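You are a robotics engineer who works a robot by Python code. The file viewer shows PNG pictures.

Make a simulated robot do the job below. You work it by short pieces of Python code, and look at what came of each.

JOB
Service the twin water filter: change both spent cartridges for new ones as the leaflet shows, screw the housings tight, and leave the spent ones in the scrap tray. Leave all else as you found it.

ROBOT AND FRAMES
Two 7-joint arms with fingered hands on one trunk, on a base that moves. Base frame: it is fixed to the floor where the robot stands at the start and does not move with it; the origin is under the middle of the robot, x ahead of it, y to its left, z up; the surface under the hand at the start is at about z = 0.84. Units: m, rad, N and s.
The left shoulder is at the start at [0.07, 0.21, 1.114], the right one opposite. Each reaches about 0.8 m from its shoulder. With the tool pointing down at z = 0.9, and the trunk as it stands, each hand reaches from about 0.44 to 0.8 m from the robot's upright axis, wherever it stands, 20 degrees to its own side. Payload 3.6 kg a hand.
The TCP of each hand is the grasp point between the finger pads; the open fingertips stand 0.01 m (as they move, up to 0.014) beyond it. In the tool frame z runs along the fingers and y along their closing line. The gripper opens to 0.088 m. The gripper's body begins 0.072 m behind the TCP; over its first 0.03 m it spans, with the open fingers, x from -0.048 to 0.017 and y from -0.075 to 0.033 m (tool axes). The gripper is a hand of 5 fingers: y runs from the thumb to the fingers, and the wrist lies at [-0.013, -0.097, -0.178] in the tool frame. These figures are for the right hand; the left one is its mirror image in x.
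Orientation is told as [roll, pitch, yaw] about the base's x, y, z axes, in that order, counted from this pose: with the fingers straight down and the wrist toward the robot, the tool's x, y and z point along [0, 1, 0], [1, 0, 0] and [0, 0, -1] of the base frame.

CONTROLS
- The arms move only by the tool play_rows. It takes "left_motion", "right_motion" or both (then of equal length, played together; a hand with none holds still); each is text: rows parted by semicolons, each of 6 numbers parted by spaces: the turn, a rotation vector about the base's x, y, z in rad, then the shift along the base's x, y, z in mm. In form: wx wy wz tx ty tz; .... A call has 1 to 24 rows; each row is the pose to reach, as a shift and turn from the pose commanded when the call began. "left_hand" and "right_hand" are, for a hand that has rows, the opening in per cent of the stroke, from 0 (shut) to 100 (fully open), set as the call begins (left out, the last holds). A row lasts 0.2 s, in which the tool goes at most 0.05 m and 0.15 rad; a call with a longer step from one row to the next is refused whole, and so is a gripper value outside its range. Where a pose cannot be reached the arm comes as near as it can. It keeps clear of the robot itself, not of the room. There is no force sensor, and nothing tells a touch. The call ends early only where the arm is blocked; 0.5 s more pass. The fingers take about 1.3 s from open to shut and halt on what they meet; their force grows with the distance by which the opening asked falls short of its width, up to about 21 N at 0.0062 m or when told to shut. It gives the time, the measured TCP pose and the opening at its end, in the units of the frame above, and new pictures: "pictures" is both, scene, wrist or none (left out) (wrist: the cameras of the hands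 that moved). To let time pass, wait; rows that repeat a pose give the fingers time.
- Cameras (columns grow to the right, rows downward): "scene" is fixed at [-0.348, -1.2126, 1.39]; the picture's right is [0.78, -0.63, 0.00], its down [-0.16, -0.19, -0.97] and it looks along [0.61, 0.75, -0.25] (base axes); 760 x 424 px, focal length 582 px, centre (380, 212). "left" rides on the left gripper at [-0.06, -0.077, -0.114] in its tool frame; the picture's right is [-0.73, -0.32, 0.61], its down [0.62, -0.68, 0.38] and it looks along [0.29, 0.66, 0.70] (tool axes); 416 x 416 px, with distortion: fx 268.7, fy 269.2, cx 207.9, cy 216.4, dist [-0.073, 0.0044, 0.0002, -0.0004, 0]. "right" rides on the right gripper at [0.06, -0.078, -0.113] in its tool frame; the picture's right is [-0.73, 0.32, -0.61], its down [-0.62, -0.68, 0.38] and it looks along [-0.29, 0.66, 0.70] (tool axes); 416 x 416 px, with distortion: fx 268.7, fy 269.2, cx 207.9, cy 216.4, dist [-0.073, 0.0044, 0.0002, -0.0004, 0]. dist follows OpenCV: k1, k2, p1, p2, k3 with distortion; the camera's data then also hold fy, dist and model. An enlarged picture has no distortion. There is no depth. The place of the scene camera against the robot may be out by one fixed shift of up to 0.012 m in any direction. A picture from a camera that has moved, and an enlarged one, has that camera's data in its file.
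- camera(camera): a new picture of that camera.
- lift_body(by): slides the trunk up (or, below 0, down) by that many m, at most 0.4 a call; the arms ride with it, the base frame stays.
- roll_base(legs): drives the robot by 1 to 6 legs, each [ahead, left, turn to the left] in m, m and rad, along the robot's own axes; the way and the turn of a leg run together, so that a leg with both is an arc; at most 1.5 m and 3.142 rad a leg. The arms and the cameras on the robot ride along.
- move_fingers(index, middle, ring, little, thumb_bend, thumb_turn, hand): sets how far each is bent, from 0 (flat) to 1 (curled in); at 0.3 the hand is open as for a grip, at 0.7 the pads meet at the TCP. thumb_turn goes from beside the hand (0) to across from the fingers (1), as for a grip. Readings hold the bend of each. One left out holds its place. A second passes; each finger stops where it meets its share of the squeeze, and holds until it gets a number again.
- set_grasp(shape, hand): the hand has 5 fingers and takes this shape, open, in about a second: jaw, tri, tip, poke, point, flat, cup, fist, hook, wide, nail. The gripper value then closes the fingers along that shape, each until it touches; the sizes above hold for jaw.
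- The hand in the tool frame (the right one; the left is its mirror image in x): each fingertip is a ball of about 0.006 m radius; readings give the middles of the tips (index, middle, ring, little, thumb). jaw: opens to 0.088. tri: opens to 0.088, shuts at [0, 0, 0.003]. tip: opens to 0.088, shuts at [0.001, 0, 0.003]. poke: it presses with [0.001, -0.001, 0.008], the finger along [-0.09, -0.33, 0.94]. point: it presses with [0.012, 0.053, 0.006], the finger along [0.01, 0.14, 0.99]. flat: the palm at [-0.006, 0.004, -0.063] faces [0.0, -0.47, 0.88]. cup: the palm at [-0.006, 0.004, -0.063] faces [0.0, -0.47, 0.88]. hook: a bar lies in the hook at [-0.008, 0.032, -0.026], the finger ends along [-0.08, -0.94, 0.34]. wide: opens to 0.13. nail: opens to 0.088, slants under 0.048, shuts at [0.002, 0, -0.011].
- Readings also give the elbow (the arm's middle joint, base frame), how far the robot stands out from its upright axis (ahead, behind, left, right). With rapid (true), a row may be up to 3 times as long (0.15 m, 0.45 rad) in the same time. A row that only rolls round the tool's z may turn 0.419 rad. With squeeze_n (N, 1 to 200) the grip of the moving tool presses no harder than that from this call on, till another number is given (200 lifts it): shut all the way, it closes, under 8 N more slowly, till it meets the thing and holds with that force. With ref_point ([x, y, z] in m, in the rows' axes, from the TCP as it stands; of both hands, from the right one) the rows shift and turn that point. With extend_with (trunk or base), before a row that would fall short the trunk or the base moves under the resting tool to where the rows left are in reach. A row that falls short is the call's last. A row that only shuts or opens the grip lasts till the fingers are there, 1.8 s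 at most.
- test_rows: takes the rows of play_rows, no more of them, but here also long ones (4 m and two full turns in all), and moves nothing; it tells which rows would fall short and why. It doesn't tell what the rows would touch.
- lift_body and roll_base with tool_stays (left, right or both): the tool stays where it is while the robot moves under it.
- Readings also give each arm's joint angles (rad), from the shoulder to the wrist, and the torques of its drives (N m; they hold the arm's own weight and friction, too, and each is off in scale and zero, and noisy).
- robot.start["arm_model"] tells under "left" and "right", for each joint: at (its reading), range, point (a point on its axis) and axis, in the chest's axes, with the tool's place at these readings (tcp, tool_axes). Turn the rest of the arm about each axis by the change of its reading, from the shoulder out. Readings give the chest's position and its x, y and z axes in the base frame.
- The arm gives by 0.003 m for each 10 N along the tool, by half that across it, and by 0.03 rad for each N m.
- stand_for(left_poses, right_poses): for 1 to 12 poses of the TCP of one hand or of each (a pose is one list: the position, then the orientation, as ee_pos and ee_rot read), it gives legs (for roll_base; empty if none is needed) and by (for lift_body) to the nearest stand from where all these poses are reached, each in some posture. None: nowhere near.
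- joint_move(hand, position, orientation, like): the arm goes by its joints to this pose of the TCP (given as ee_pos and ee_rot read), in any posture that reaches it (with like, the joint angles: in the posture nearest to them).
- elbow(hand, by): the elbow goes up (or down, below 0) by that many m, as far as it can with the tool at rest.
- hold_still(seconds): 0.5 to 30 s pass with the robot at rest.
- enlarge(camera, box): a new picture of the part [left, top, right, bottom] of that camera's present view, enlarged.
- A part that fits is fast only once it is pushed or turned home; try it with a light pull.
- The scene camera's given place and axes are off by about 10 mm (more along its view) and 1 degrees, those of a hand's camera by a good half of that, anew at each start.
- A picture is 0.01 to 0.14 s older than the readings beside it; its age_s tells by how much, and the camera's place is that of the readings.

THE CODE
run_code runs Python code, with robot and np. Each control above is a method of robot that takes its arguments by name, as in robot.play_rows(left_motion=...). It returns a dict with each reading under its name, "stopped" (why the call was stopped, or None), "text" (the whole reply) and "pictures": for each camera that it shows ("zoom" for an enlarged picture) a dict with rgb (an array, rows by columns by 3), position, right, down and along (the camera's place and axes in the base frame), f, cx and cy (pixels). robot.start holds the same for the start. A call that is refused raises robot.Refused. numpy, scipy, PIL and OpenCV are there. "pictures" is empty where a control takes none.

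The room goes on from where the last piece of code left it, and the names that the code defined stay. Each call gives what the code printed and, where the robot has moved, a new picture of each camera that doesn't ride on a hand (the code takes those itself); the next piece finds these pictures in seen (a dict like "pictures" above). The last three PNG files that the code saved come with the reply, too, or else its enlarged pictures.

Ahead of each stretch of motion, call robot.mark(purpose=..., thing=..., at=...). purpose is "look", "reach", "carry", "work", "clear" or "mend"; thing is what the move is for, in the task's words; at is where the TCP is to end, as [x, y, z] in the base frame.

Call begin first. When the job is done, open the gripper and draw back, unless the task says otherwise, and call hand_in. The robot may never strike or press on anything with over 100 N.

Request:
begin()

```text
The code runs in /workdir/runs/start0.
time: 0.0
left_ee_pos: [0.5349, 0.1931, 1.1515]
left_ee_rot: [-0.001, -0.001, 0.0]
left_grip_width: 0.0879
left_shape: jaw
left_bend: [0.3, 0.3, 0.3, 0.3, 0.3, 0.97]
left_fingertips: [[-0.0043, 0.0496, 0.0021], [0.0092, 0.0493, 0.0028], [0.0227, 0.05, 0.0009], [0.0363, 0.0487, -0.0167], [-0.0001, -0.0494, 0.001]]
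left_joint angles: [2.238, 0.838, -1.744, 1.772, 1.552, -1.412, 0.934]
left_joint torques: [8.51, -4.23, 5.9, -2.67, -0.32, 0.43, -0.02]
left_elbow: [0.2498, 0.4172, 1.2466]
right_ee_pos: [0.5424, -0.1705, 1.1338]
right_ee_rot: [0.001, 0.002, 0.002]
right_grip_width: 0.0876
right_shape: jaw
right_bend: [0.3, 0.3, 0.3, 0.3, 0.3, 0.97]
right_fingertips: [[0.0052, 0.049, 0.0014], [-0.0082, 0.0501, 0.0026], [-0.0237, 0.0497, -0.0008], [-0.0354, 0.0478, -0.0159], [0.0001, -0.0496, 0.0015]]
right_joint angles: [2.162, 0.792, -1.702, 1.775, 1.496, -1.412, 0.993]
right_joint torques: [11.58, -2.03, 6.29, -1.93, -0.43, 0.29, 0.04]
right_elbow: [0.2683, -0.4078, 1.2424]
trunk travel left (down, up): [-0.65, 0.29]
robot x, y, heading: [-0.0024, 0.0001, 0.004]
stands out: [0.606, 0.267, 0.489, 0.477]
chest position: [0.0036, 0.0006, 1.1141]
chest axes: [[1.0, 0.0, -0.0028], [0.0, 1.0, -0.0001], [0.0028, 0.0001, 1.0]]
at 0 s; pictures: scene
```

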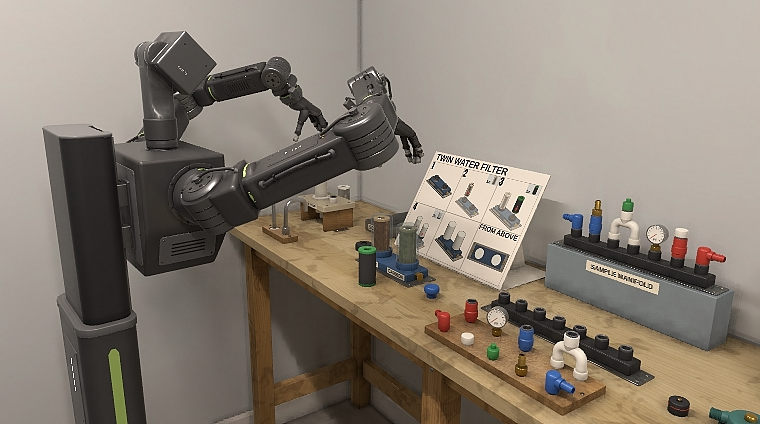

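```python
from PIL import Image
import json
def sv(p,name):
    Image.fromarray(np.asarray(p['rgb']).astype('uint8')).save(name)
r=robot.enlarge(camera='scene',box=[395,140,555,300]); z1=r['pictures']['zoom']; sv(z1,'z1.png'); print(z1['rgb'].shape)
r=robot.enlarge(camera='scene',box=[330,195,450,305]); z2=r['pictures']['zoom']; sv(z2,'z2.png')
r=robot.enlarge(camera='scene',box=[240,160,400,270]); z3=r['pictures']['zoom']; sv(z3,'z3.png')
print(robot.start.keys())
print({k:v for k,v in z1.items() if k!='rgb'})
```

```text
(424, 760, 3)
dict_keys(['stopped', 'text', 'time', 'left_ee_pos', 'left_ee_rot', 'left_grip_width', 'left_shape', 'left_bend', 'left_fingertips', 'left_joint angles', 'left_joint torques', 'left_elbow', 'right_ee_pos', 'right_ee_rot', 'right_grip_width', 'right_shape', 'right_bend', 'right_fingertips', 'right_joint angles', 'right_joint torques', 'right_elbow', 'trunk travel left (down, up)', 'robot x, y, heading', 'stands out', 'chest position', 'chest axes', 'pictures', 'arm_model'])
{'position': array([-0.348 , -1.2126,  1.39  ]), 'right': array([ 0.7775, -0.6288,  0.    ]), 'down': array([-0.1562, -0.1932, -0.9686]), 'along': array([ 0.6091,  0.7532, -0.2485]), 'f': 1543.5, 'cx': 128.2, 'cy': 190.8, 'age_s': 0.055}
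at 0 s; pictures: z1.png, z2.png, z3.png
```

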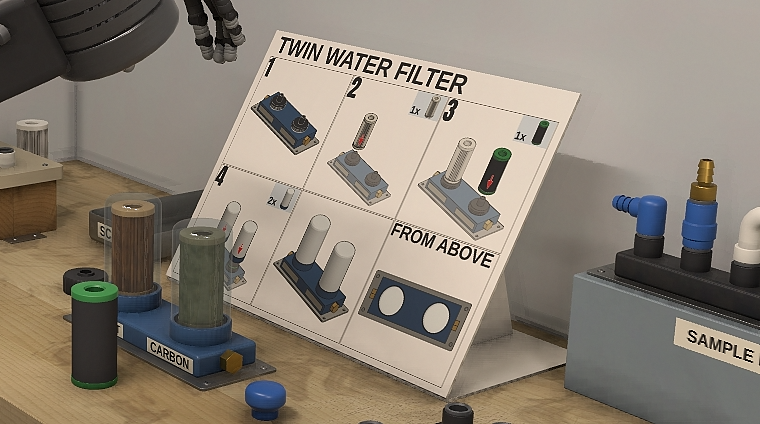

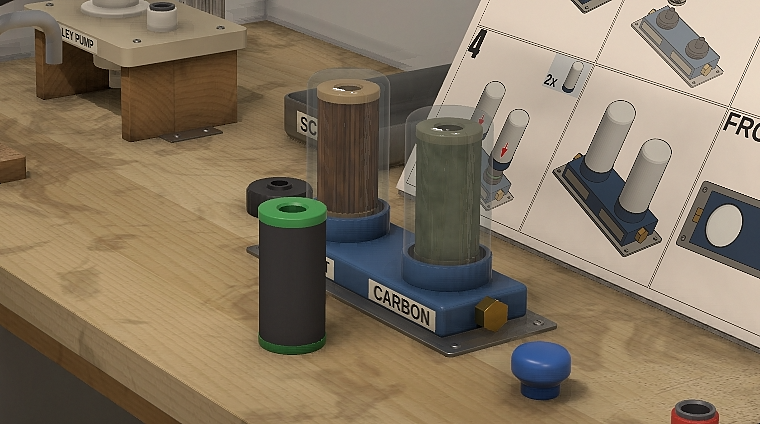

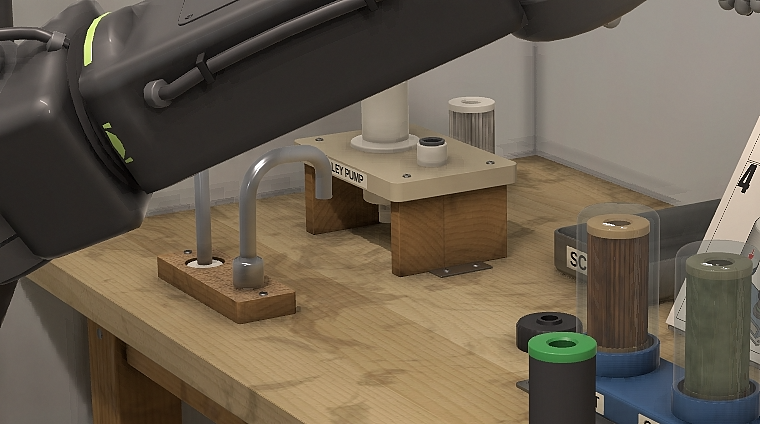

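```python
r=robot.camera(camera='left'); L0=r['pictures']['left']; 
r=robot.camera(camera='right'); R0=r['pictures']['right']
Image.fromarray(L0['rgb']).resize((832,832),Image.LANCZOS).save('l0.png')
Image.fromarray(R0['rgb']).resize((832,832),Image.LANCZOS).save('r0.png')
print({k:v for k,v in L0.items() if k!='rgb'});print({k:v for k,v in R0.items() if k!='rgb'})
S0=robot.camera(camera='scene')['pictures']['scene']
Image.fromarray(S0['rgb']).resize((1520,848),Image.LANCZOS).save('s0.png')
print({k:v for k,v in S0.items() if k!='rgb'})
print(robot.start['arm_model'])
```

```text
{'position': array([0.4578, 0.1337, 1.2636]), 'right': array([-0.3232, -0.7266, -0.6063]), 'down': array([-0.6818,  0.6231, -0.3832]), 'along': array([ 0.6562,  0.2896, -0.6968]), 'f': 268.7, 'cx': 207.9, 'cy': 216.4, 'fy': 269.2, 'dist': array([-0.073 ,  0.0044,  0.0002, -0.0004,  0.    ]), 'model': 'radial', 'age_s': 0.029}
{'position': array([ 0.4653, -0.1116,  1.2476]), 'right': array([ 0.3218, -0.7268,  0.6067]), 'down': array([-0.6832, -0.622 , -0.3826]), 'along': array([ 0.6556, -0.2914, -0.6967]), 'f': 268.7, 'cx': 207.9, 'cy': 216.4, 'fy': 269.2, 'dist': array([-0.073 ,  0.0044,  0.0002, -0.0004,  0.    ]), 'model': 'radial', 'age_s': 0.048}
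{'position': array([-0.348 , -1.2126,  1.39  ]), 'right': array([ 0.7775, -0.6288,  0.    ]), 'down': array([-0.1562, -0.1932, -0.9686]), 'along': array([ 0.6091,  0.7532, -0.2485]), 'f': 582.5, 'cx': 380.0, 'cy': 212.0, 'age_s': 0.055}
{'left': {'at': [2.23821, 0.83828, -1.74446, 1.77099, 1.5509, -1.41284, 0.93427], 'range': [[-1.15192, 2.96706], [-0.40143, 2.56563], [-2.56563, 2.56563], [0.03491, 2.51327], [-2.86234, 2.86234], [-1.41372, 1.41372], [-3.00197, 3.00197]], 'point': [[0.0668, 0.1423, 0.0003], [0.0668, 0.2102, 0.0004], [0.1151, 0.2786, 0.0386], [0.2474, 0.4191, 0.1371], [0.3188, 0.3626, 0.1723], [0.4304, 0.2054, 0.218], [0.4637, 0.2055, 0.1742]], 'axis': [[0.0, -1.0, -0.0001], [-0.6212, -0.0001, 0.7836], [-0.5241, -0.7434, -0.4155], [0.5112, 0.1156, -0.8516], [-0.5634, 0.7934, -0.2305], [-0.6387, -0.5952, -0.4876], [-0.6062, -0.001, 0.7953]], 'slides': [False, False, False, False, False, False, False], 'tcp': [0.5283, 0.193, 0.0407], 'tool_axes': [[-0.0014, 1.0, 0.0002], [1.0, 0.0014, 0.0055], [0.0055, 0.0002, -1.0]]}, 'right': {'at': [2.16211, 0.79168, -1.70135, 1.775, 1.49662, -1.41267, 0.99239], 'range': [[-1.15192, 2.96706], [-0.40143, 2.56563], [-2.56563, 2.56563], [0.03491, 2.51327], [-2.86234, 2.86234], [-1.41372, 1.41372], [-3.00197, 3.00197]], 'point': [[0.0668, -0.1424, 0.0003], [0.0668, -0.2104, 0.0003], [0.1204, -0.2759, 0.0365], [0.2646, -0.4084, 0.1293], [0.3341, -0.3475, 0.161], [0.4382, -0.1839, 0.2009], [0.4715, -0.1839, 0.1571]], 'axis': [[0.0, -1.0, -0.0001], [0.5598, 0.0001, -0.8286], [0.5822, -0.7116, 0.3933], [-0.4783, 0.0914, 0.8734], [0.5257, 0.8265, 0.2014], [0.666, -0.5472, 0.5069], [0.6053, -0.0006, -0.796]], 'slides': [False, False, False, False, False, False, False], 'tcp': [0.5358, -0.1714, 0.0235], 'tool_axes': [[0.0008, 1.0, -0.0002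], [1.0, -0.0008, 0.0044], [0.0044, -0.0002, -1.0]]}}
at 0 s; pictures: l0.png, r0.png, s0.png
```

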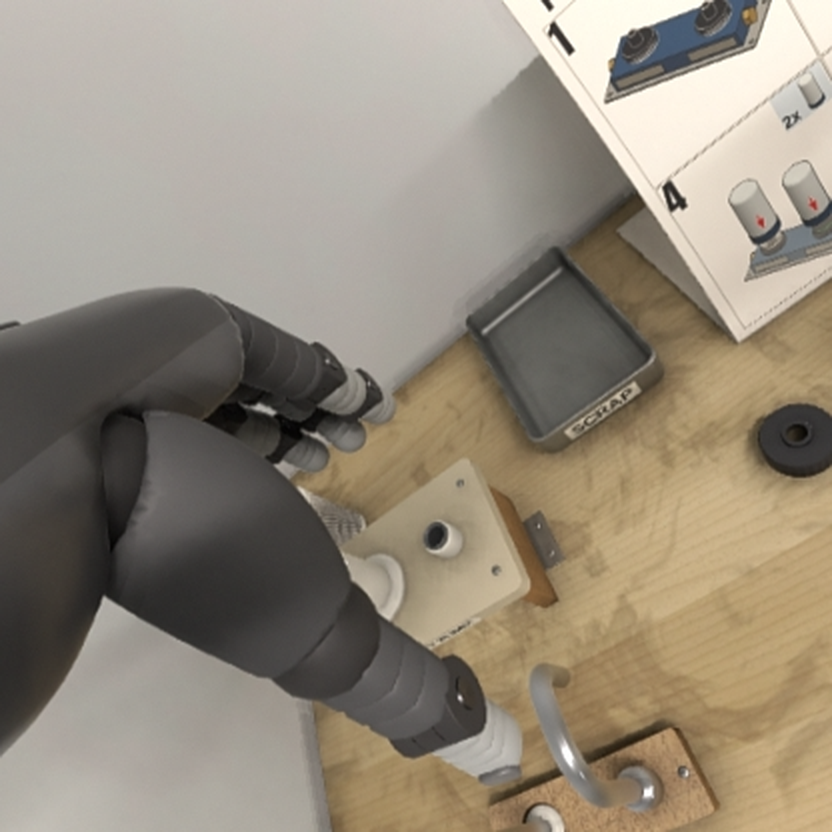

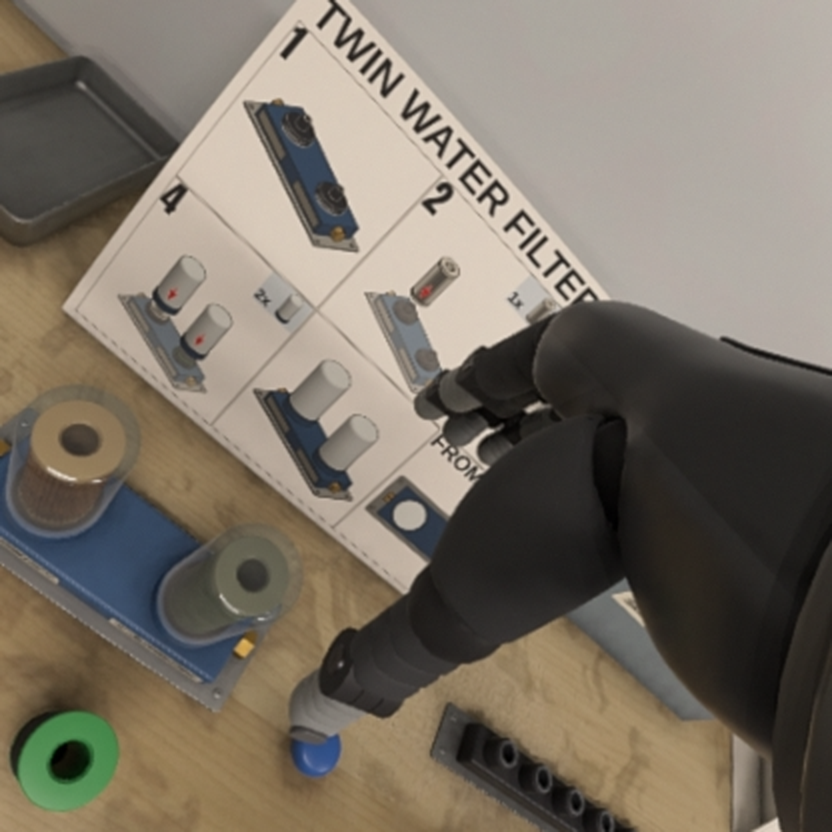

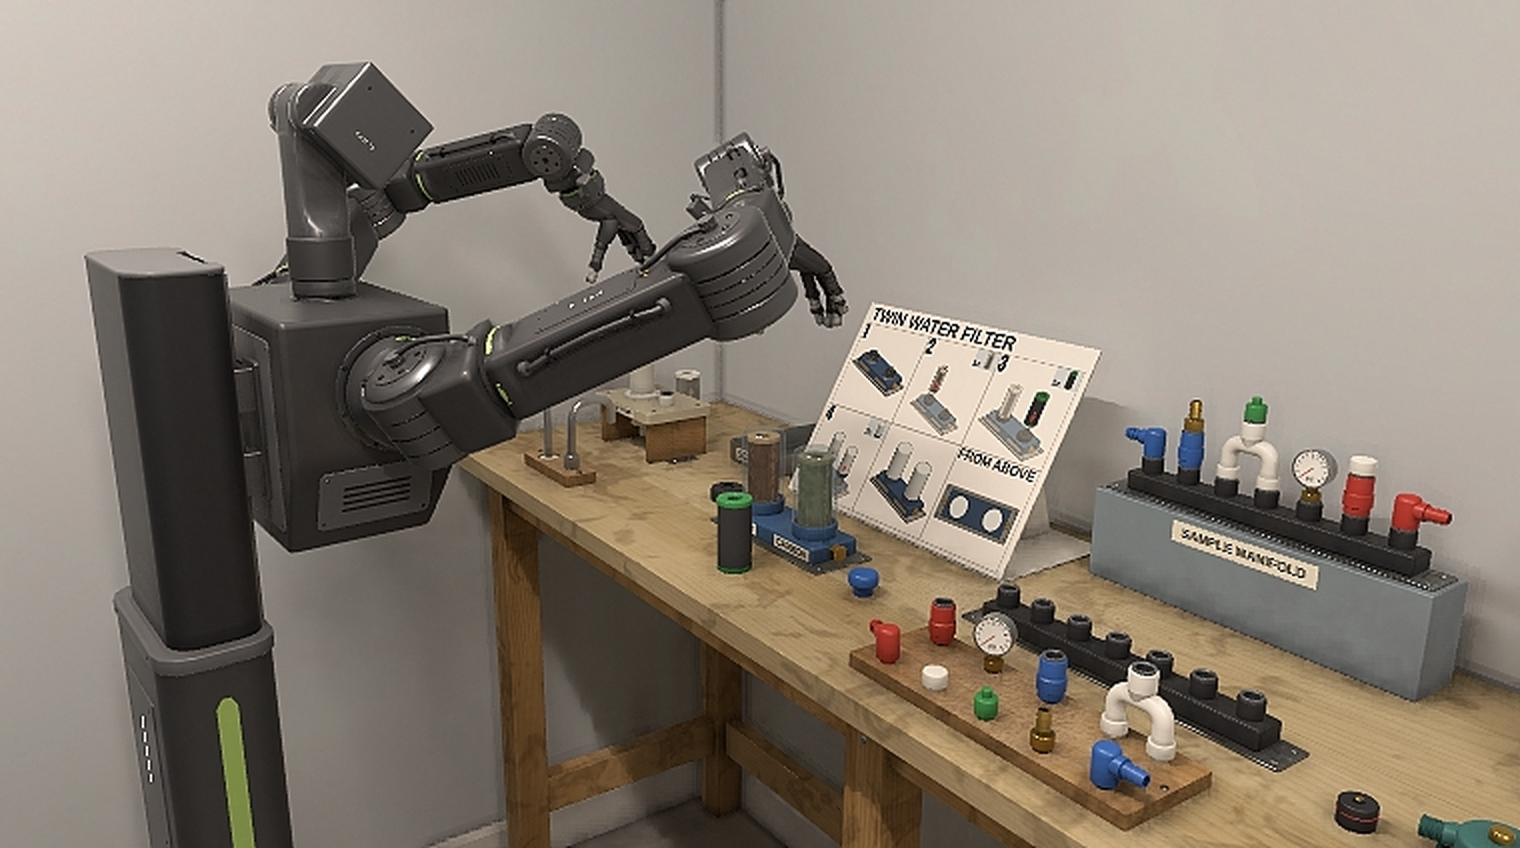

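```python
r=robot.enlarge(camera='scene',box=[420,155,548,226]); sv(r['pictures']['zoom'],'z1.png')
r=robot.enlarge(camera='right',box=[0,170,170,416]); zr=r['pictures']['zoom']; sv(zr,'z2.png'); print(zr['rgb'].shape)
r=robot.enlarge(camera='right',box=[40,20,280,260]); sv(r['pictures']['zoom'],'z3.png')
```

```text
(416, 416, 3)
at 0 s; pictures: z1.png, z2.png, z3.png
```

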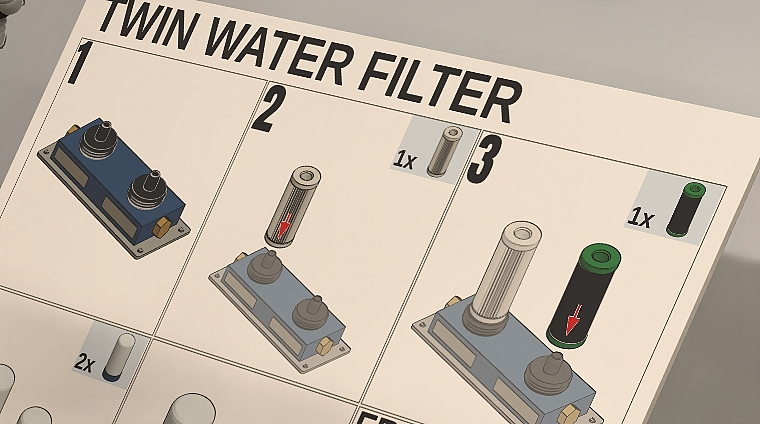

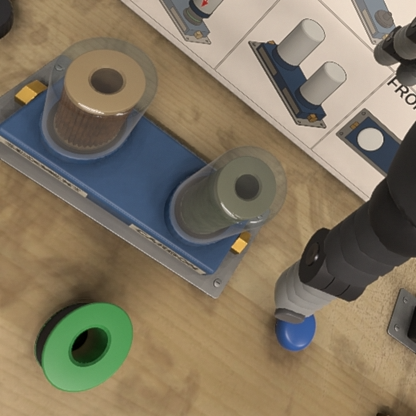

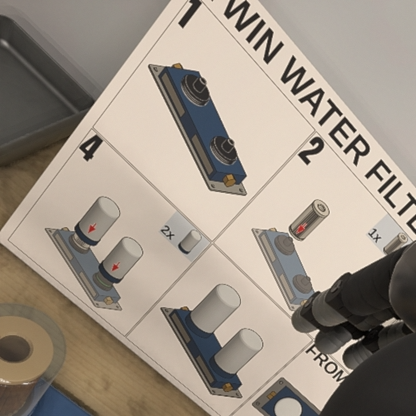

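```python
r=robot.enlarge(camera='scene',box=[345,210,440,290]); zA=r['pictures']['zoom']; 
Image.fromarray(zA['rgb']).resize((1520,848),Image.LANCZOS).save('z1.png')
print({k:v for k,v in zA.items() if k!='rgb'})
r=robot.enlarge(camera='scene',box=[290,165,416,236]); zB=r['pictures']['zoom']; 
Image.fromarray(zB['rgb']).resize((1520,848),Image.LANCZOS).save('z2.png')
print({k:v for k,v in zB.items() if k!='rgb'})
r=robot.enlarge(camera='scene',box=[540,300,760,424]); zC=r['pictures']['zoom']; sv(zC,'z3.png')
```

```text
{'position': array([-0.348 , -1.2126,  1.39  ]), 'right': array([ 0.7775, -0.6288,  0.    ]), 'down': array([-0.1562, -0.1932, -0.9686]), 'along': array([ 0.6091,  0.7532, -0.2485]), 'f': 3087.1, 'cx': 313.8, 'cy': 10.6, 'age_s': 0.055}
{'position': array([-0.348 , -1.2126,  1.39  ]), 'right': array([ 0.7775, -0.6288,  0.    ]), 'down': array([-0.1562, -0.1932, -0.9686]), 'along': array([ 0.6091,  0.7532, -0.2485]), 'f': 3478.4, 'cx': 541.2, 'cy': 280.7, 'age_s': 0.055}
at 0 s; pictures: z1.png, z2.png, z3.png
```

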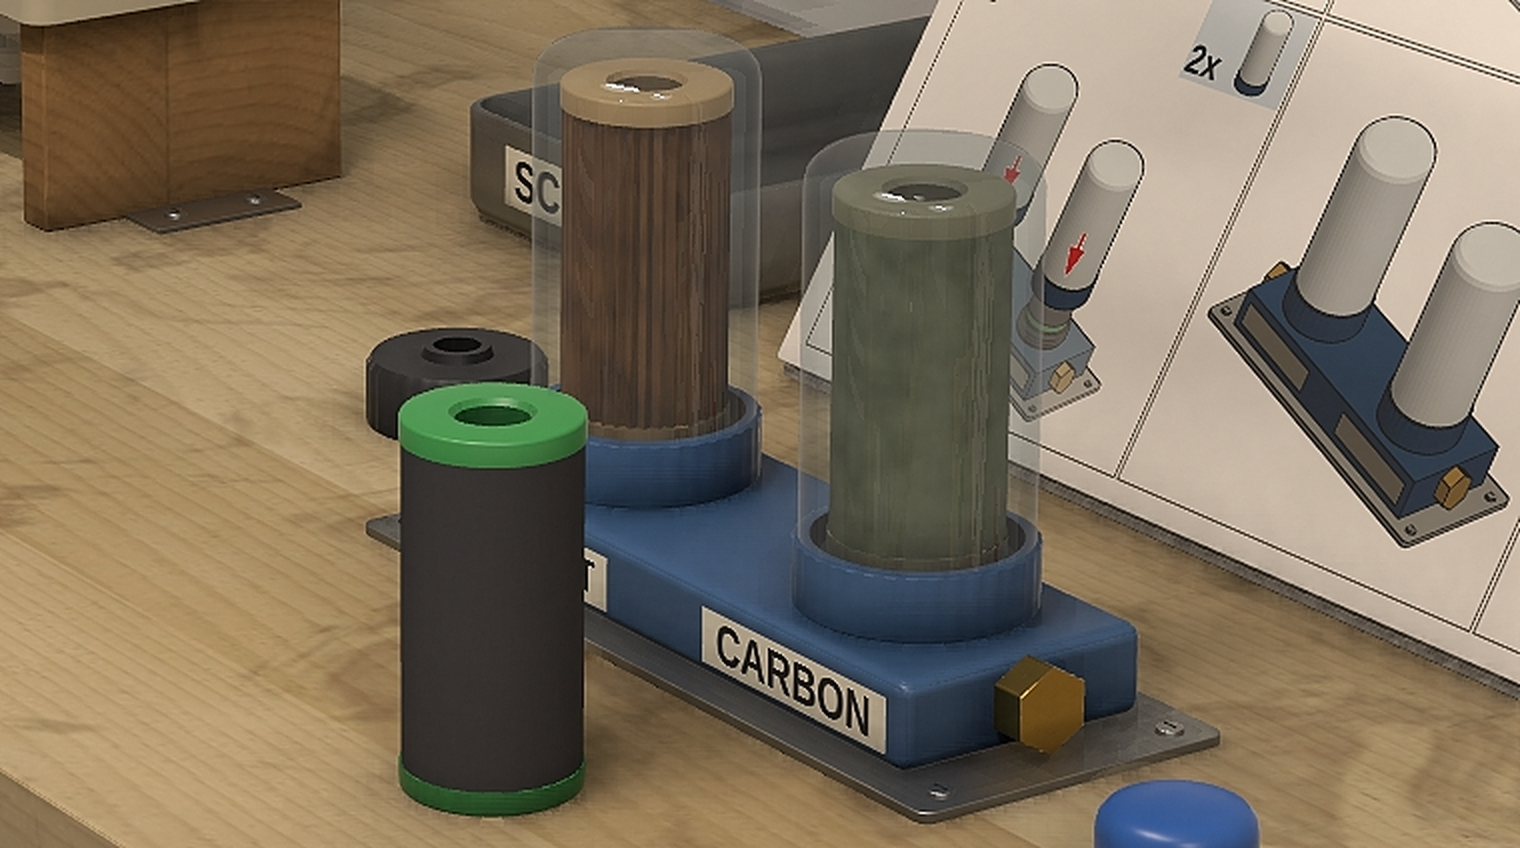

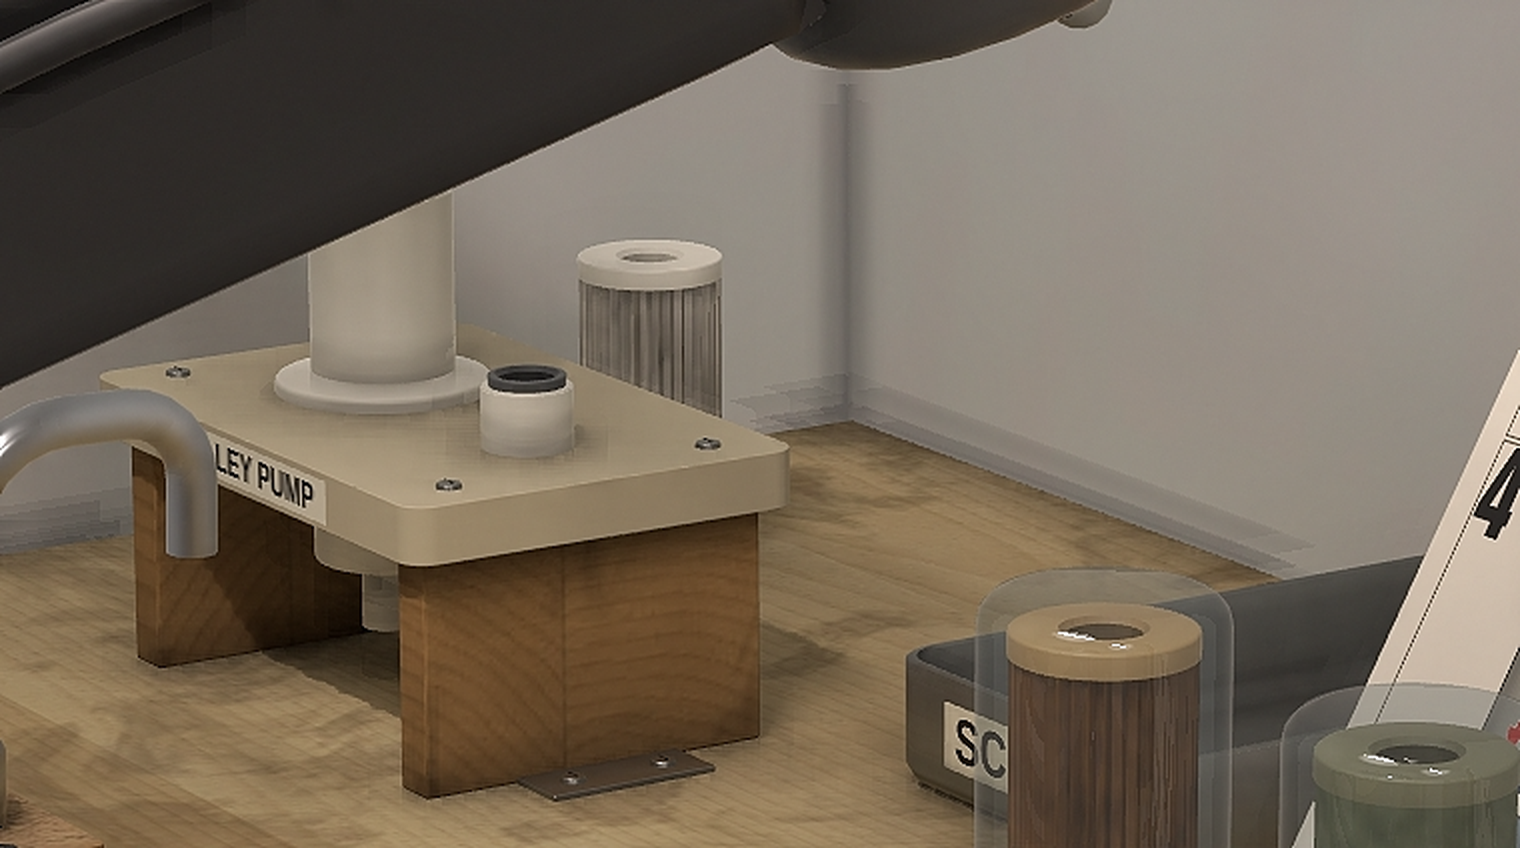

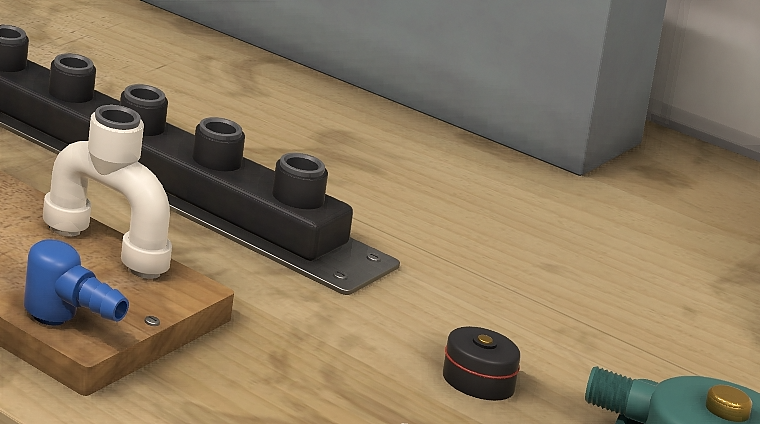

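```python
import cv2
from scipy.spatial.transform import Rotation as Rot
from scipy.optimize import least_squares
def ray(c,u,v):
    f=c['f']; fy=c.get('fy',f)
    x=(u-c['cx'])/f; y=(v-c['cy'])/fy
    if c.get('dist') is not None:
        K=np.array([[f,0,c['cx']],[0,fy,c['cy']],[0,0,1.]])
        p=cv2.undistortPoints(np.array([[[u,v]]],float),K,np.array(c['dist'],float))[0,0]; x,y=p
    d=np.array(c['along'])+x*np.array(c['right'])+y*np.array(c['down'])
    return np.array(c['position']),d/np.linalg.norm(d)
def proj(c,P):
    P=np.atleast_2d(P)-np.array(c['position'])
    X=P@np.array(c['right']);Y=P@np.array(c['down']);Z=P@np.array(c['along'])
    x=X/Z;y=Y/Z
    if c.get('dist') is not None:
        k1,k2,p1,p2,k3=c['dist']; r2=x*x+y*y; k=1+k1*r2+k2*r2*r2
        x,y=x*k+2*p1*x*y+p2*(r2+2*x*x), y*k+p1*(r2+2*y*y)+2*p2*x*y
    return np.stack([c['cx']+c['f']*x,c['cy']+c.get('fy',c['f'])*y],-1)
def onz(c,u,v,z):
    o,d=ray(c,u,v); return o+d*(z-o[2])/d[2]
def tri(*obs):
    A=np.zeros((3,3));b=np.zeros(3);rs=[]
    for c,u,v in obs:
        o,d=ray(c,u,v);M=np.eye(3)-np.outer(d,d);A+=M;b+=M@o;rs.append((o,M))
    P=np.linalg.solve(A,b)
    return P.round(4),[round(float(np.linalg.norm(M@(P-o))),4) for o,M in rs]
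def big(p,name,s=2):
    im=Image.fromarray(np.asarray(p['rgb']).astype('uint8')); im.resize((im.width*s,im.height*s),Image.LANCZOS).save(name)
zR1=robot.enlarge(camera='right',box=[0,180,160,340])['pictures']['zoom']; big(zR1,'z1.png')
zR2=robot.enlarge(camera='right',box=[0,296,120,416])['pictures']['zoom']; big(zR2,'z2.png')
zL1=robot.enlarge(camera='left',box=[130,110,350,330])['pictures']['zoom']; big(zL1,'z3.png')
```

```text
at 0 s; pictures: z1.png, z2.png, z3.png
```

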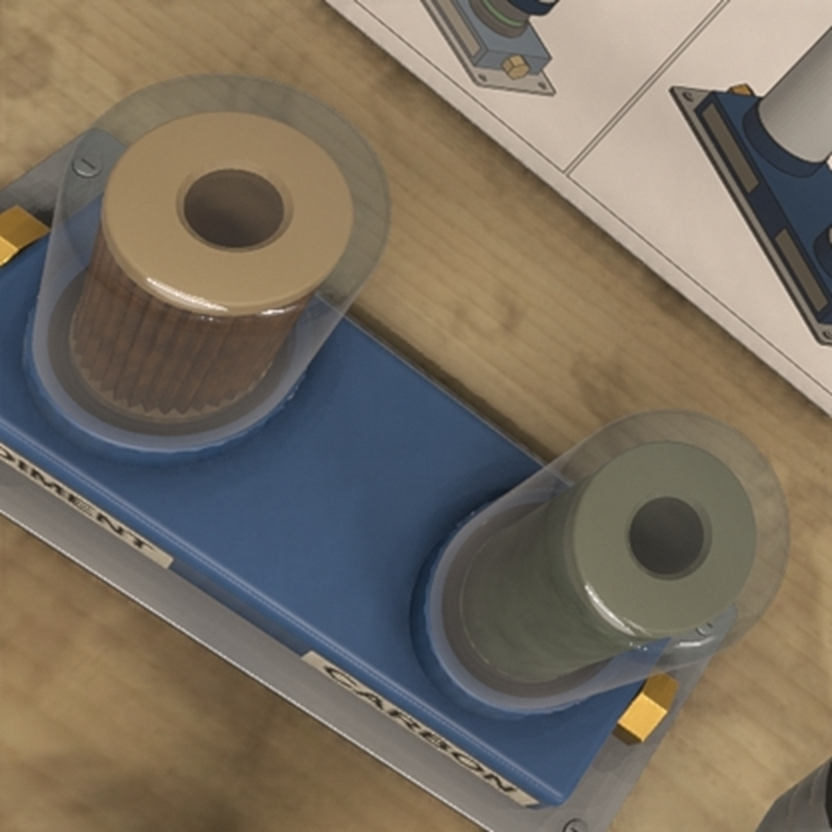

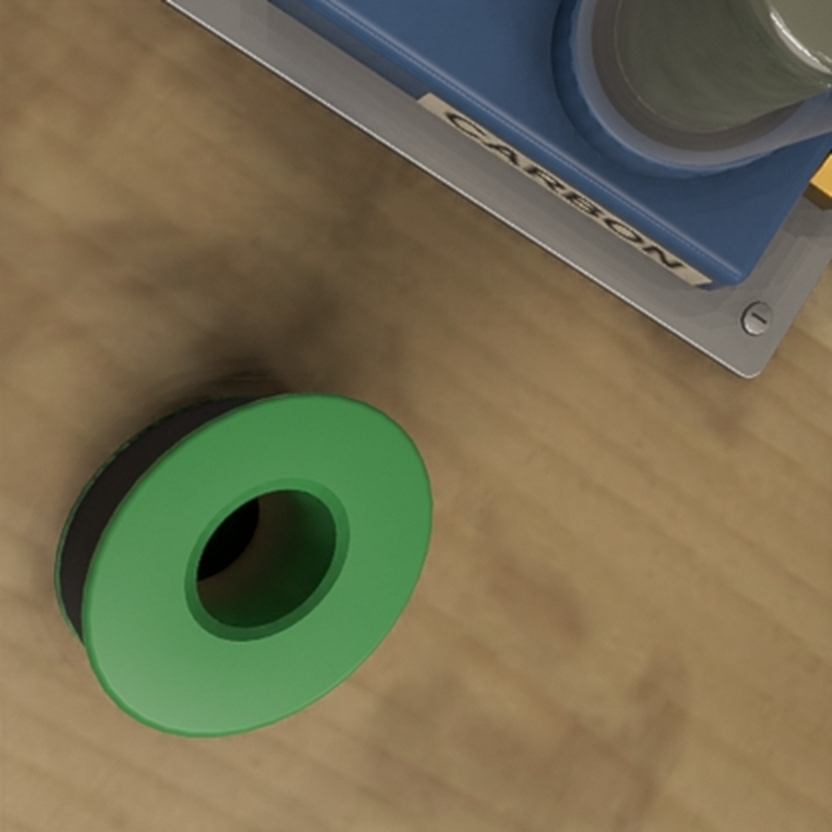

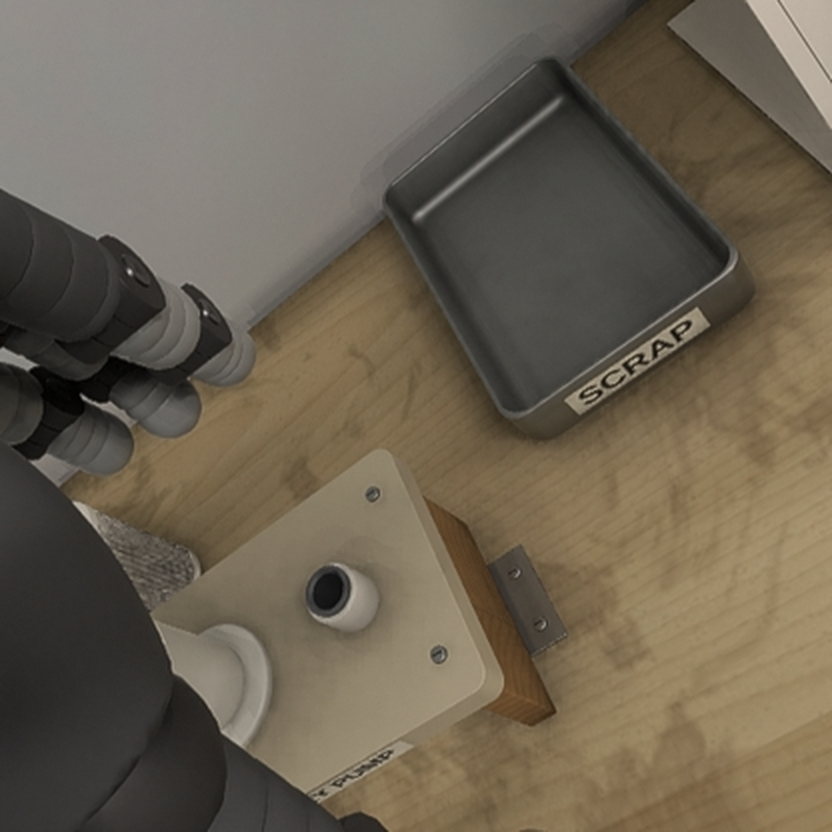

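```python
def H(c,u,v): return (c,u/2,v/2)
print('sed top',tri(H(zA,647,82),H(zR1,232,207)))
print('carb top',tri(H(zA,924,190),H(zR1,667,537)))
print('new carb top',tri(H(zA,493,411),H(zR2,268,559)))
print('screw front right',tri(H(zA,939,791),H(zR2,757,317)))
print('screw back right',tri(H(zA,1169,727),H(zR1,705,627)))
print('plate corner',tri(H(zA,922,820),H(zR2,752,377)))
print('pump screw a',tri(H(zB,448,484),H(zL1,438,654)))
print('pump screw b',tri(H(zB,707,443),H(zL1,373,494)))
print('pump port',tri(H(zB,527,375),H(zL1,328,589)))
print('pump foot screw',tri(H(zB,571,777),H(zL1,541,624)),tri(H(zB,661,761),H(zL1,516,573)))
print('black cap',tri(H(zA,457,345),H(L0,797,433)))
print('blue knob',tri((S0,863/2,574/2),H(R0,316,752)))
print('leaflet TL',tri((S0,873/2,303/2),H(R0,303,-3)))
print('leaflet BL',tri(H(zA,779,357),H(R0,63,308)), tri(H(zA,779,357),H(L0,739,341)), tri(H(R0,63,308),H(L0,739,341)))
for n,(u,v) in dict(a=(386,198),b=(549,57),c=(741,255),d=(515,418)).items():
    print('tray',n,onz(zL1,u/2,v/2,0.875).round(3))
print('tray FL',tri(H(zB,912,655),H(zL1,515,418)))
print('pleated top',[onz(zB,650/2,257/2,z).round(3) for z in (0.92,0.93,0.935,0.94,0.95)])
print('pleated bottom L',onz(zL1,175/2,575/2,0.84))
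```

```text
sed top (array([ 0.5706, -0.0757,  0.9983]), [0.0055, 0.0055])
carb top (array([ 0.5692, -0.1772,  0.9917]), [0.0075, 0.0075])
new carb top (array([ 0.4654, -0.155 ,  0.9564]), [0.002, 0.002])
screw front right (array([ 0.5358, -0.2255,  0.8673]), [0.0049, 0.0049])
screw back right (array([ 0.6003, -0.231 ,  0.8674]), [0.0074, 0.0074])
plate corner (array([ 0.5259, -0.2315,  0.8648]), [0.0045, 0.0045])
pump screw a (array([0.6124, 0.2465, 0.9626]), [0.0077, 0.0077])
pump screw b (array([0.6887, 0.242 , 0.9601]), [0.0107, 0.0107])
pump port (array([0.6502, 0.2666, 0.9813]), [0.0089, 0.0089])
pump foot screw (array([0.6366, 0.23  , 0.883 ]), [0.0086, 0.0086]) (array([0.6632, 0.2281, 0.8822]), [0.0094, 0.0094])
black cap (array([0.6022, 0.0485, 0.8917]), [0.0093, 0.0093])
blue knob (array([ 0.533 , -0.3019,  0.884 ]), [0.0074, 0.0074])
leaflet TL (array([0.8287, 0.0024, 1.1177]), [0.0255, 0.0255])
leaflet BL (array([0.6871, 0.012 , 0.8826]), [0.0067, 0.0067]) (array([0.6924, 0.0227, 0.8744]), [0.0112, 0.0112]) (array([0.6934, 0.0238, 0.8566]), [0.0023, 0.0023])
tray a [0.899 0.186 0.875]
tray b [0.895 0.069 0.875]
tray c [0.717 0.076 0.875]
tray d [0.722 0.196 0.875]
tray FL (array([0.7122, 0.1861, 0.9087]), [0.0121, 0.0121])
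pleated top [array([0.946, 0.613, 0.92 ]), array([0.919, 0.574, 0.93 ]), array([0.905, 0.555, 0.935]), array([0.891, 0.536, 0.94 ]), array([0.864, 0.497, 0.95 ])]
pleated bottom L [0.80934727 0.4306977  0.84      ]
at 0 s; pictures: none, as the robot has not moved
```

```python
from PIL import ImageDraw
R_DOWN=np.array([[0,1,0],[1,0,0],[0,0,-1.]]).T
def Rtool(rot): return Rot.from_euler('xyz',rot).as_matrix()@R_DOWN
def tips(r,h):
    R=Rtool(r[h+'_ee_rot']); return np.array(r[h+'_ee_pos'])+np.array(r[h+'_fingertips'])@R.T
def draw(p,pts,name,s=2,col='red',lines=()):
    im=Image.fromarray(np.asarray(p['rgb']).astype('uint8')); im=im.resize((im.width*s,im.height*s),Image.LANCZOS)
    d=ImageDraw.Draw(im)
    if len(pts):
        for u,v in proj(p,pts)*s:
            d.line([u-5,v,u+5,v],fill=col); d.line([u,v-5,u,v+5],fill=col)
    for L in lines:
        q=proj(p,L)*s; d.line([tuple(a) for a in q],fill='cyan')
    im.save(name); return im
st=robot.start
zF=robot.enlarge(camera='scene',box=[385,120,455,175])['pictures']['zoom']; draw(zF,tips(st,'right'),'z1.png')
zG=robot.enlarge(camera='scene',box=[275,95,345,150])['pictures']['zoom']; draw(zG,tips(st,'left'),'z2.png')
zH=robot.enlarge(camera='right',box=[130,170,340,380])['pictures']['zoom']; draw(zH,tips(st,'right'),'z3.png')
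print(proj(zF,tips(st,'right'))*2, proj(zG,tips(st,'left'))*2, proj(zH,tips(st,'right'))*2)
```

```text
[[595.45926112 791.4580068 ]
 [657.33596462 810.19597197]
 [722.59232525 803.22158347]
 [766.6508139  719.1770341 ]
 [132.94459059 869.72374802]] [[1005.96673588  825.46284779]
 [ 964.71840824  821.41878386]
 [ 928.02177998  803.29682769]
 [ 880.34386132  704.00501033]
 [ 536.81105489  866.52442349]] [[360.10864635 130.7817446 ]
 [410.32318913 176.73254978]
 [481.62297894 223.88641953]
 [587.85847746 241.84943737]
 [144.3407045  727.28476671]]
at 0 s; pictures: z1.png, z2.png, z3.png
```

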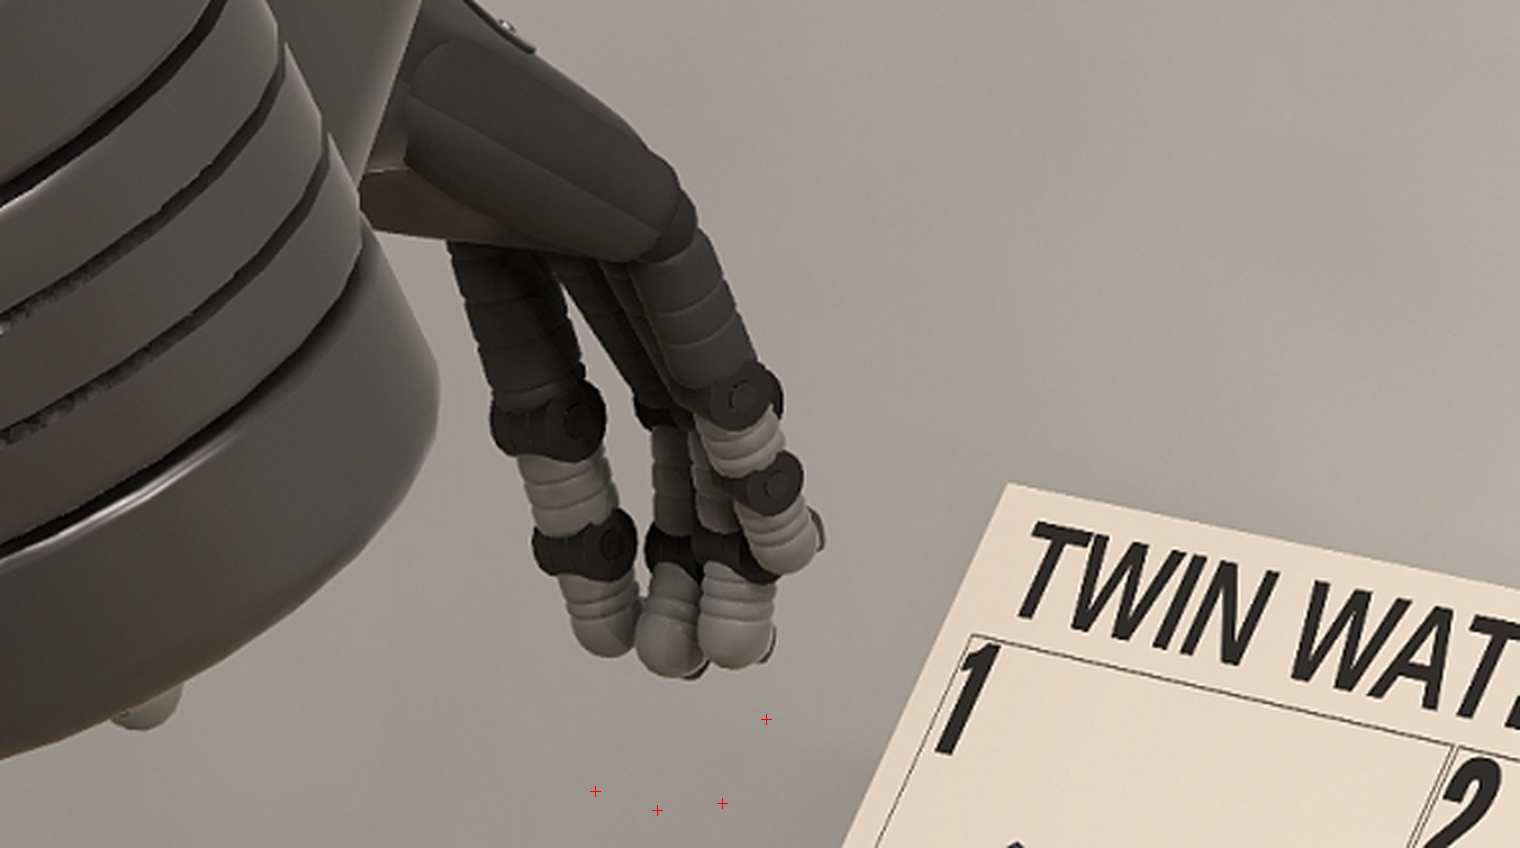

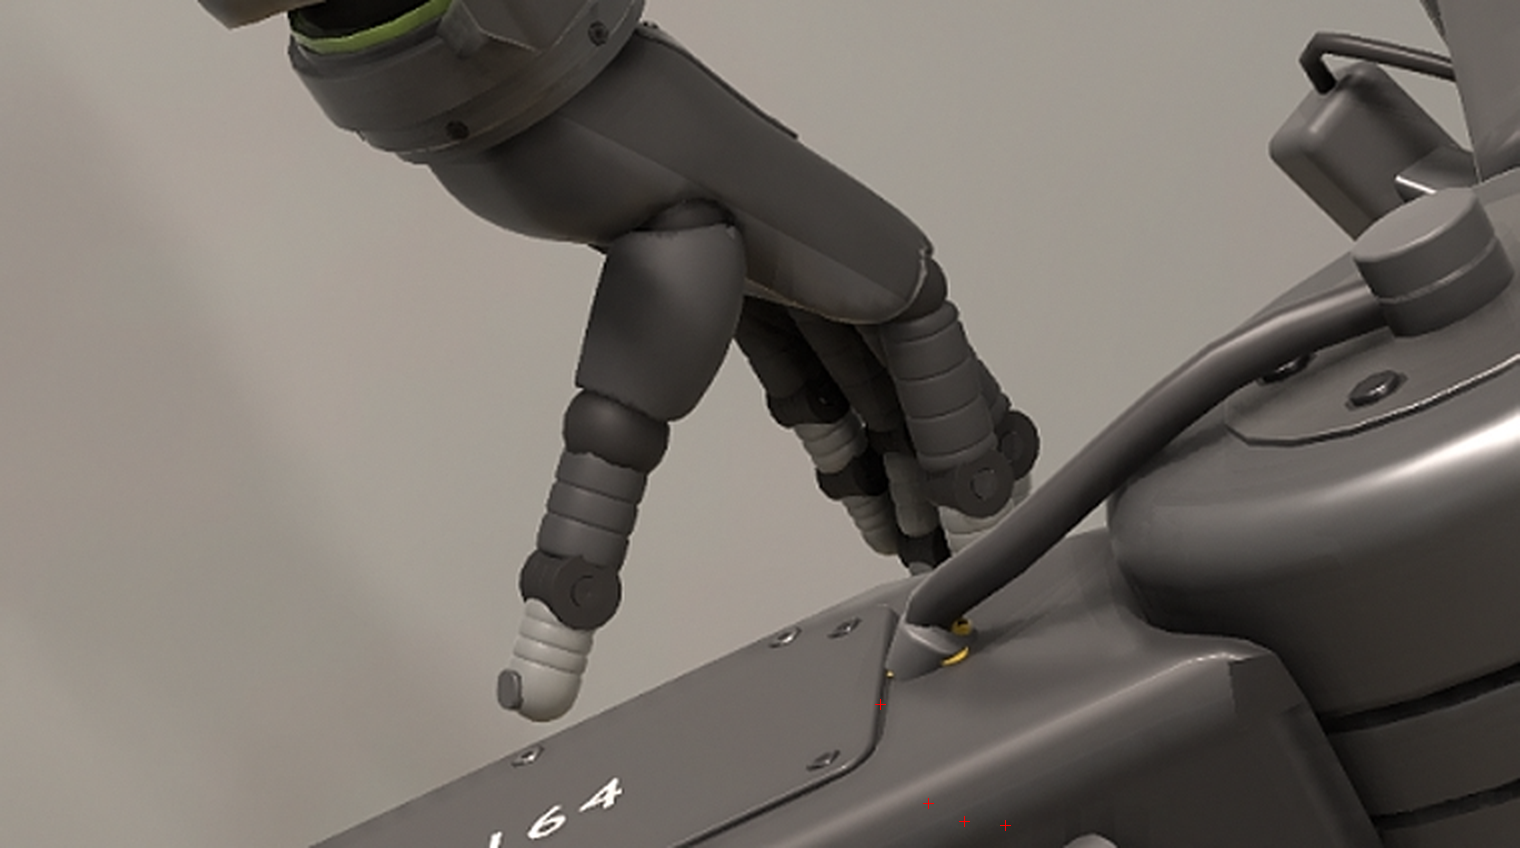

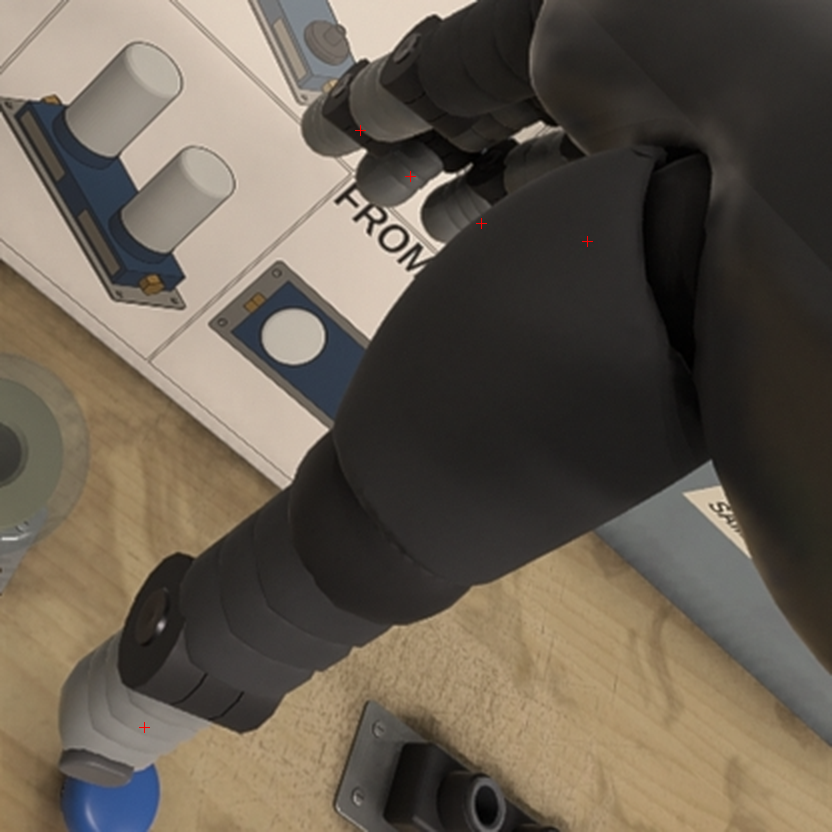

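```python
CAL={'scene':np.zeros(6),'left':np.zeros(6),'right':np.zeros(6)}
def corr(c,kind,cal=None):
    x=(cal or CAL)[kind]
    M=np.stack([c['right'],c['down'],c['along']],1)
    U,_,Vt=np.linalg.svd(M);M=U@Vt
    M2=M@Rot.from_rotvec(x[3:]).as_matrix()
    d=dict(c); d['position']=np.array(c['position'])+M@x[:3]; d['right'],d['down'],d['along']=M2.T
    return d
OBS=[] # (name, cam, kind, u, v, sigma px)
KNOWN={}
def ob(n,c,k,u,v,s=2,sig=1.0): OBS.append((n,c,k,u/s,v/s,sig))
tr=tips(st,'right');tl=tips(st,'left')
for i,n in enumerate('imrlt'): KNOWN['R0'+n]=tr[i];KNOWN['L0'+n]=tl[i]
for n,u,v in [('i',606,626),('m',669,645),('r',734,636),('l',783,541),('t',146,696)]: ob('R0'+n,zF,'scene',u,v,sig=3)
ob('L0t',zG,'scene',546,688,sig=3)
for n,u,v in [('i',330,128),('m',385,178),('r',451,213),('t',108,728)]: ob('R0'+n,zH,'right',u,v,sig=3.5)
for n,u,v in [('i',225,355),('m',168,407),('r',100,443)]: ob('L0'+n,zL1,'left',u,v,sig=3.5)
ob('L0t',L0,'left',492,745,sig=2.5)
for n,a,b in [('sed',(zA,647,82),(zR1,232,207)),('carb',(zA,924,190),(zR1,667,537)),('newc',(zA,493,411),(zR2,268,559)),('sFR',(zA,939,791),(zR2,757,317)),('sBR',(zA,1169,727),(zR1,705,627))]:
    ob(n,a[0],'scene',*a[1:],sig=1.5);ob(n,b[0],'right',*b[1:],sig=1.5)
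for n,a,b in [('pa',(zB,448,484),(zL1,438,654)),('pb',(zB,707,443),(zL1,373,494)),('pp',(zB,527,375),(zL1,328,589)),('pf1',(zB,571,777),(zL1,541,624)),('pf2',(zB,661,761),(zL1,516,573)),('cap',(zA,457,345),(L0,797,433))]:
    ob(n,a[0],'scene',*a[1:],sig=1.5);ob(n,b[0],'left',*b[1:],sig=1)
ob('lBL',zA,'scene',779,357,sig=2);ob('lBL',R0,'right',63,308);ob('lBL',L0,'left',739,341)
CONS=[lambda P:(P['sed'][2]-P['carb'][2])/0.0005,lambda P:(P['sFR'][2]-P['sBR'][2])/0.0005,lambda P:(P['pa'][2]-P['pb'][2])/0.0005,lambda P:(P['pf1'][2]-P['pf2'][2])/0.0005,lambda P:(P['pf1'][2]-P['sFR'][2])/0.002]
PTS={}
def ba(verbose=True):
    names=sorted({o[0] for o in OBS if o[0] not in KNOWN})
    x0=list(np.concatenate([CAL[k] for k in ('scene','left','right')]))
    for n in names:
        if n in PTS: x0+=list(PTS[n])
        else: x0+=list(tri(*[(corr(o[1],o[2]),o[3],o[4]) for o in OBS if o[0]==n])[0])
    def un(x):
        cal={'scene':x[:6],'left':x[6:12],'right':x[12:18]}
        P=dict(KNOWN);P.update({n:x[18+3*i:21+3*i] for i,n in enumerate(names)});return cal,P
    def res(x):
        cal,P=un(x);r=[];cc={}
        for n,c,k,u,v,s in OBS:
            if id(c) not in cc: cc[id(c)]=corr(c,k,cal)
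            r+=list((proj(cc[id(c)],P[n])[0]-[u,v])/s)
        r+=list(cal['scene']/[.012,.012,.018,.017,.017,.017])
        for k in('left','right'): r+=list(cal[k]/[.005,.005,.007,.009,.009,.009])
        r+=[f(P) for f in CONS]
        return np.array(r)
    s=least_squares(res,np.array(x0),x_scale=0.01,loss='soft_l1',f_scale=2)
    cal,P=un(s.x);CAL.update(cal);PTS.update({n:P[n] for n in names})
    cov=np.linalg.inv(s.jac.T@s.jac);sd=np.sqrt(np.diag(cov))
    if verbose:
        for k in CAL: print(k,CAL[k].round(4))
        for i,n in enumerate(names): print(n,P[n].round(4),(sd[18+3*i:21+3*i]*1000).round(1))
        r=res(s.x)
        print('big res',[(o[0],o[2],r[2*i:2*i+2].round(1)) for i,o in enumerate(OBS) if np.abs(r[2*i:2*i+2]).max()>1.5], 'rms',np.sqrt(np.mean(r**2)))
ba()
```

```text
scene [ 0.0042  0.0038  0.0054 -0.0161 -0.0037 -0.0056]
left [ 0.0013  0.0009  0.0103  0.0079 -0.0038 -0.0069]
right [ 0.0045 -0.0011 -0.0012 -0.0073  0.0014  0.0016]
cap [0.6119 0.0495 0.8616] [2.1 2.4 2. ]
carb [ 0.5726 -0.1826  0.9681] [1.2 1.1 1.2]
lBL [0.704  0.024  0.8461] [2.5 2.5 2.4]
newc [ 0.4634 -0.1609  0.9311] [1.3 1.2 1.4]
pa [0.6294 0.2633 0.9237] [2.2 2.5 2.1]
pb [0.708  0.2576 0.9237] [2.8 2.7 2.1]
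pf1 [0.6526 0.243  0.8441] [2.6 2.8 2.3]
pf2 [0.6801 0.2409 0.8441] [2.8 2.9 2.3]
pp [0.6704 0.2864 0.9425] [2.6 2.8 2.2]
sBR [ 0.6022 -0.2385  0.8444] [1.9 1.8 1.8]
sFR [ 0.5353 -0.2337  0.8443] [1.7 1.6 1.7]
sed [ 0.5798 -0.0711  0.968 ] [1.3 1.3 1.2]
big res [] rms 0.42299105828573746
at 0 s; pictures: none, as the robot has not moved
```

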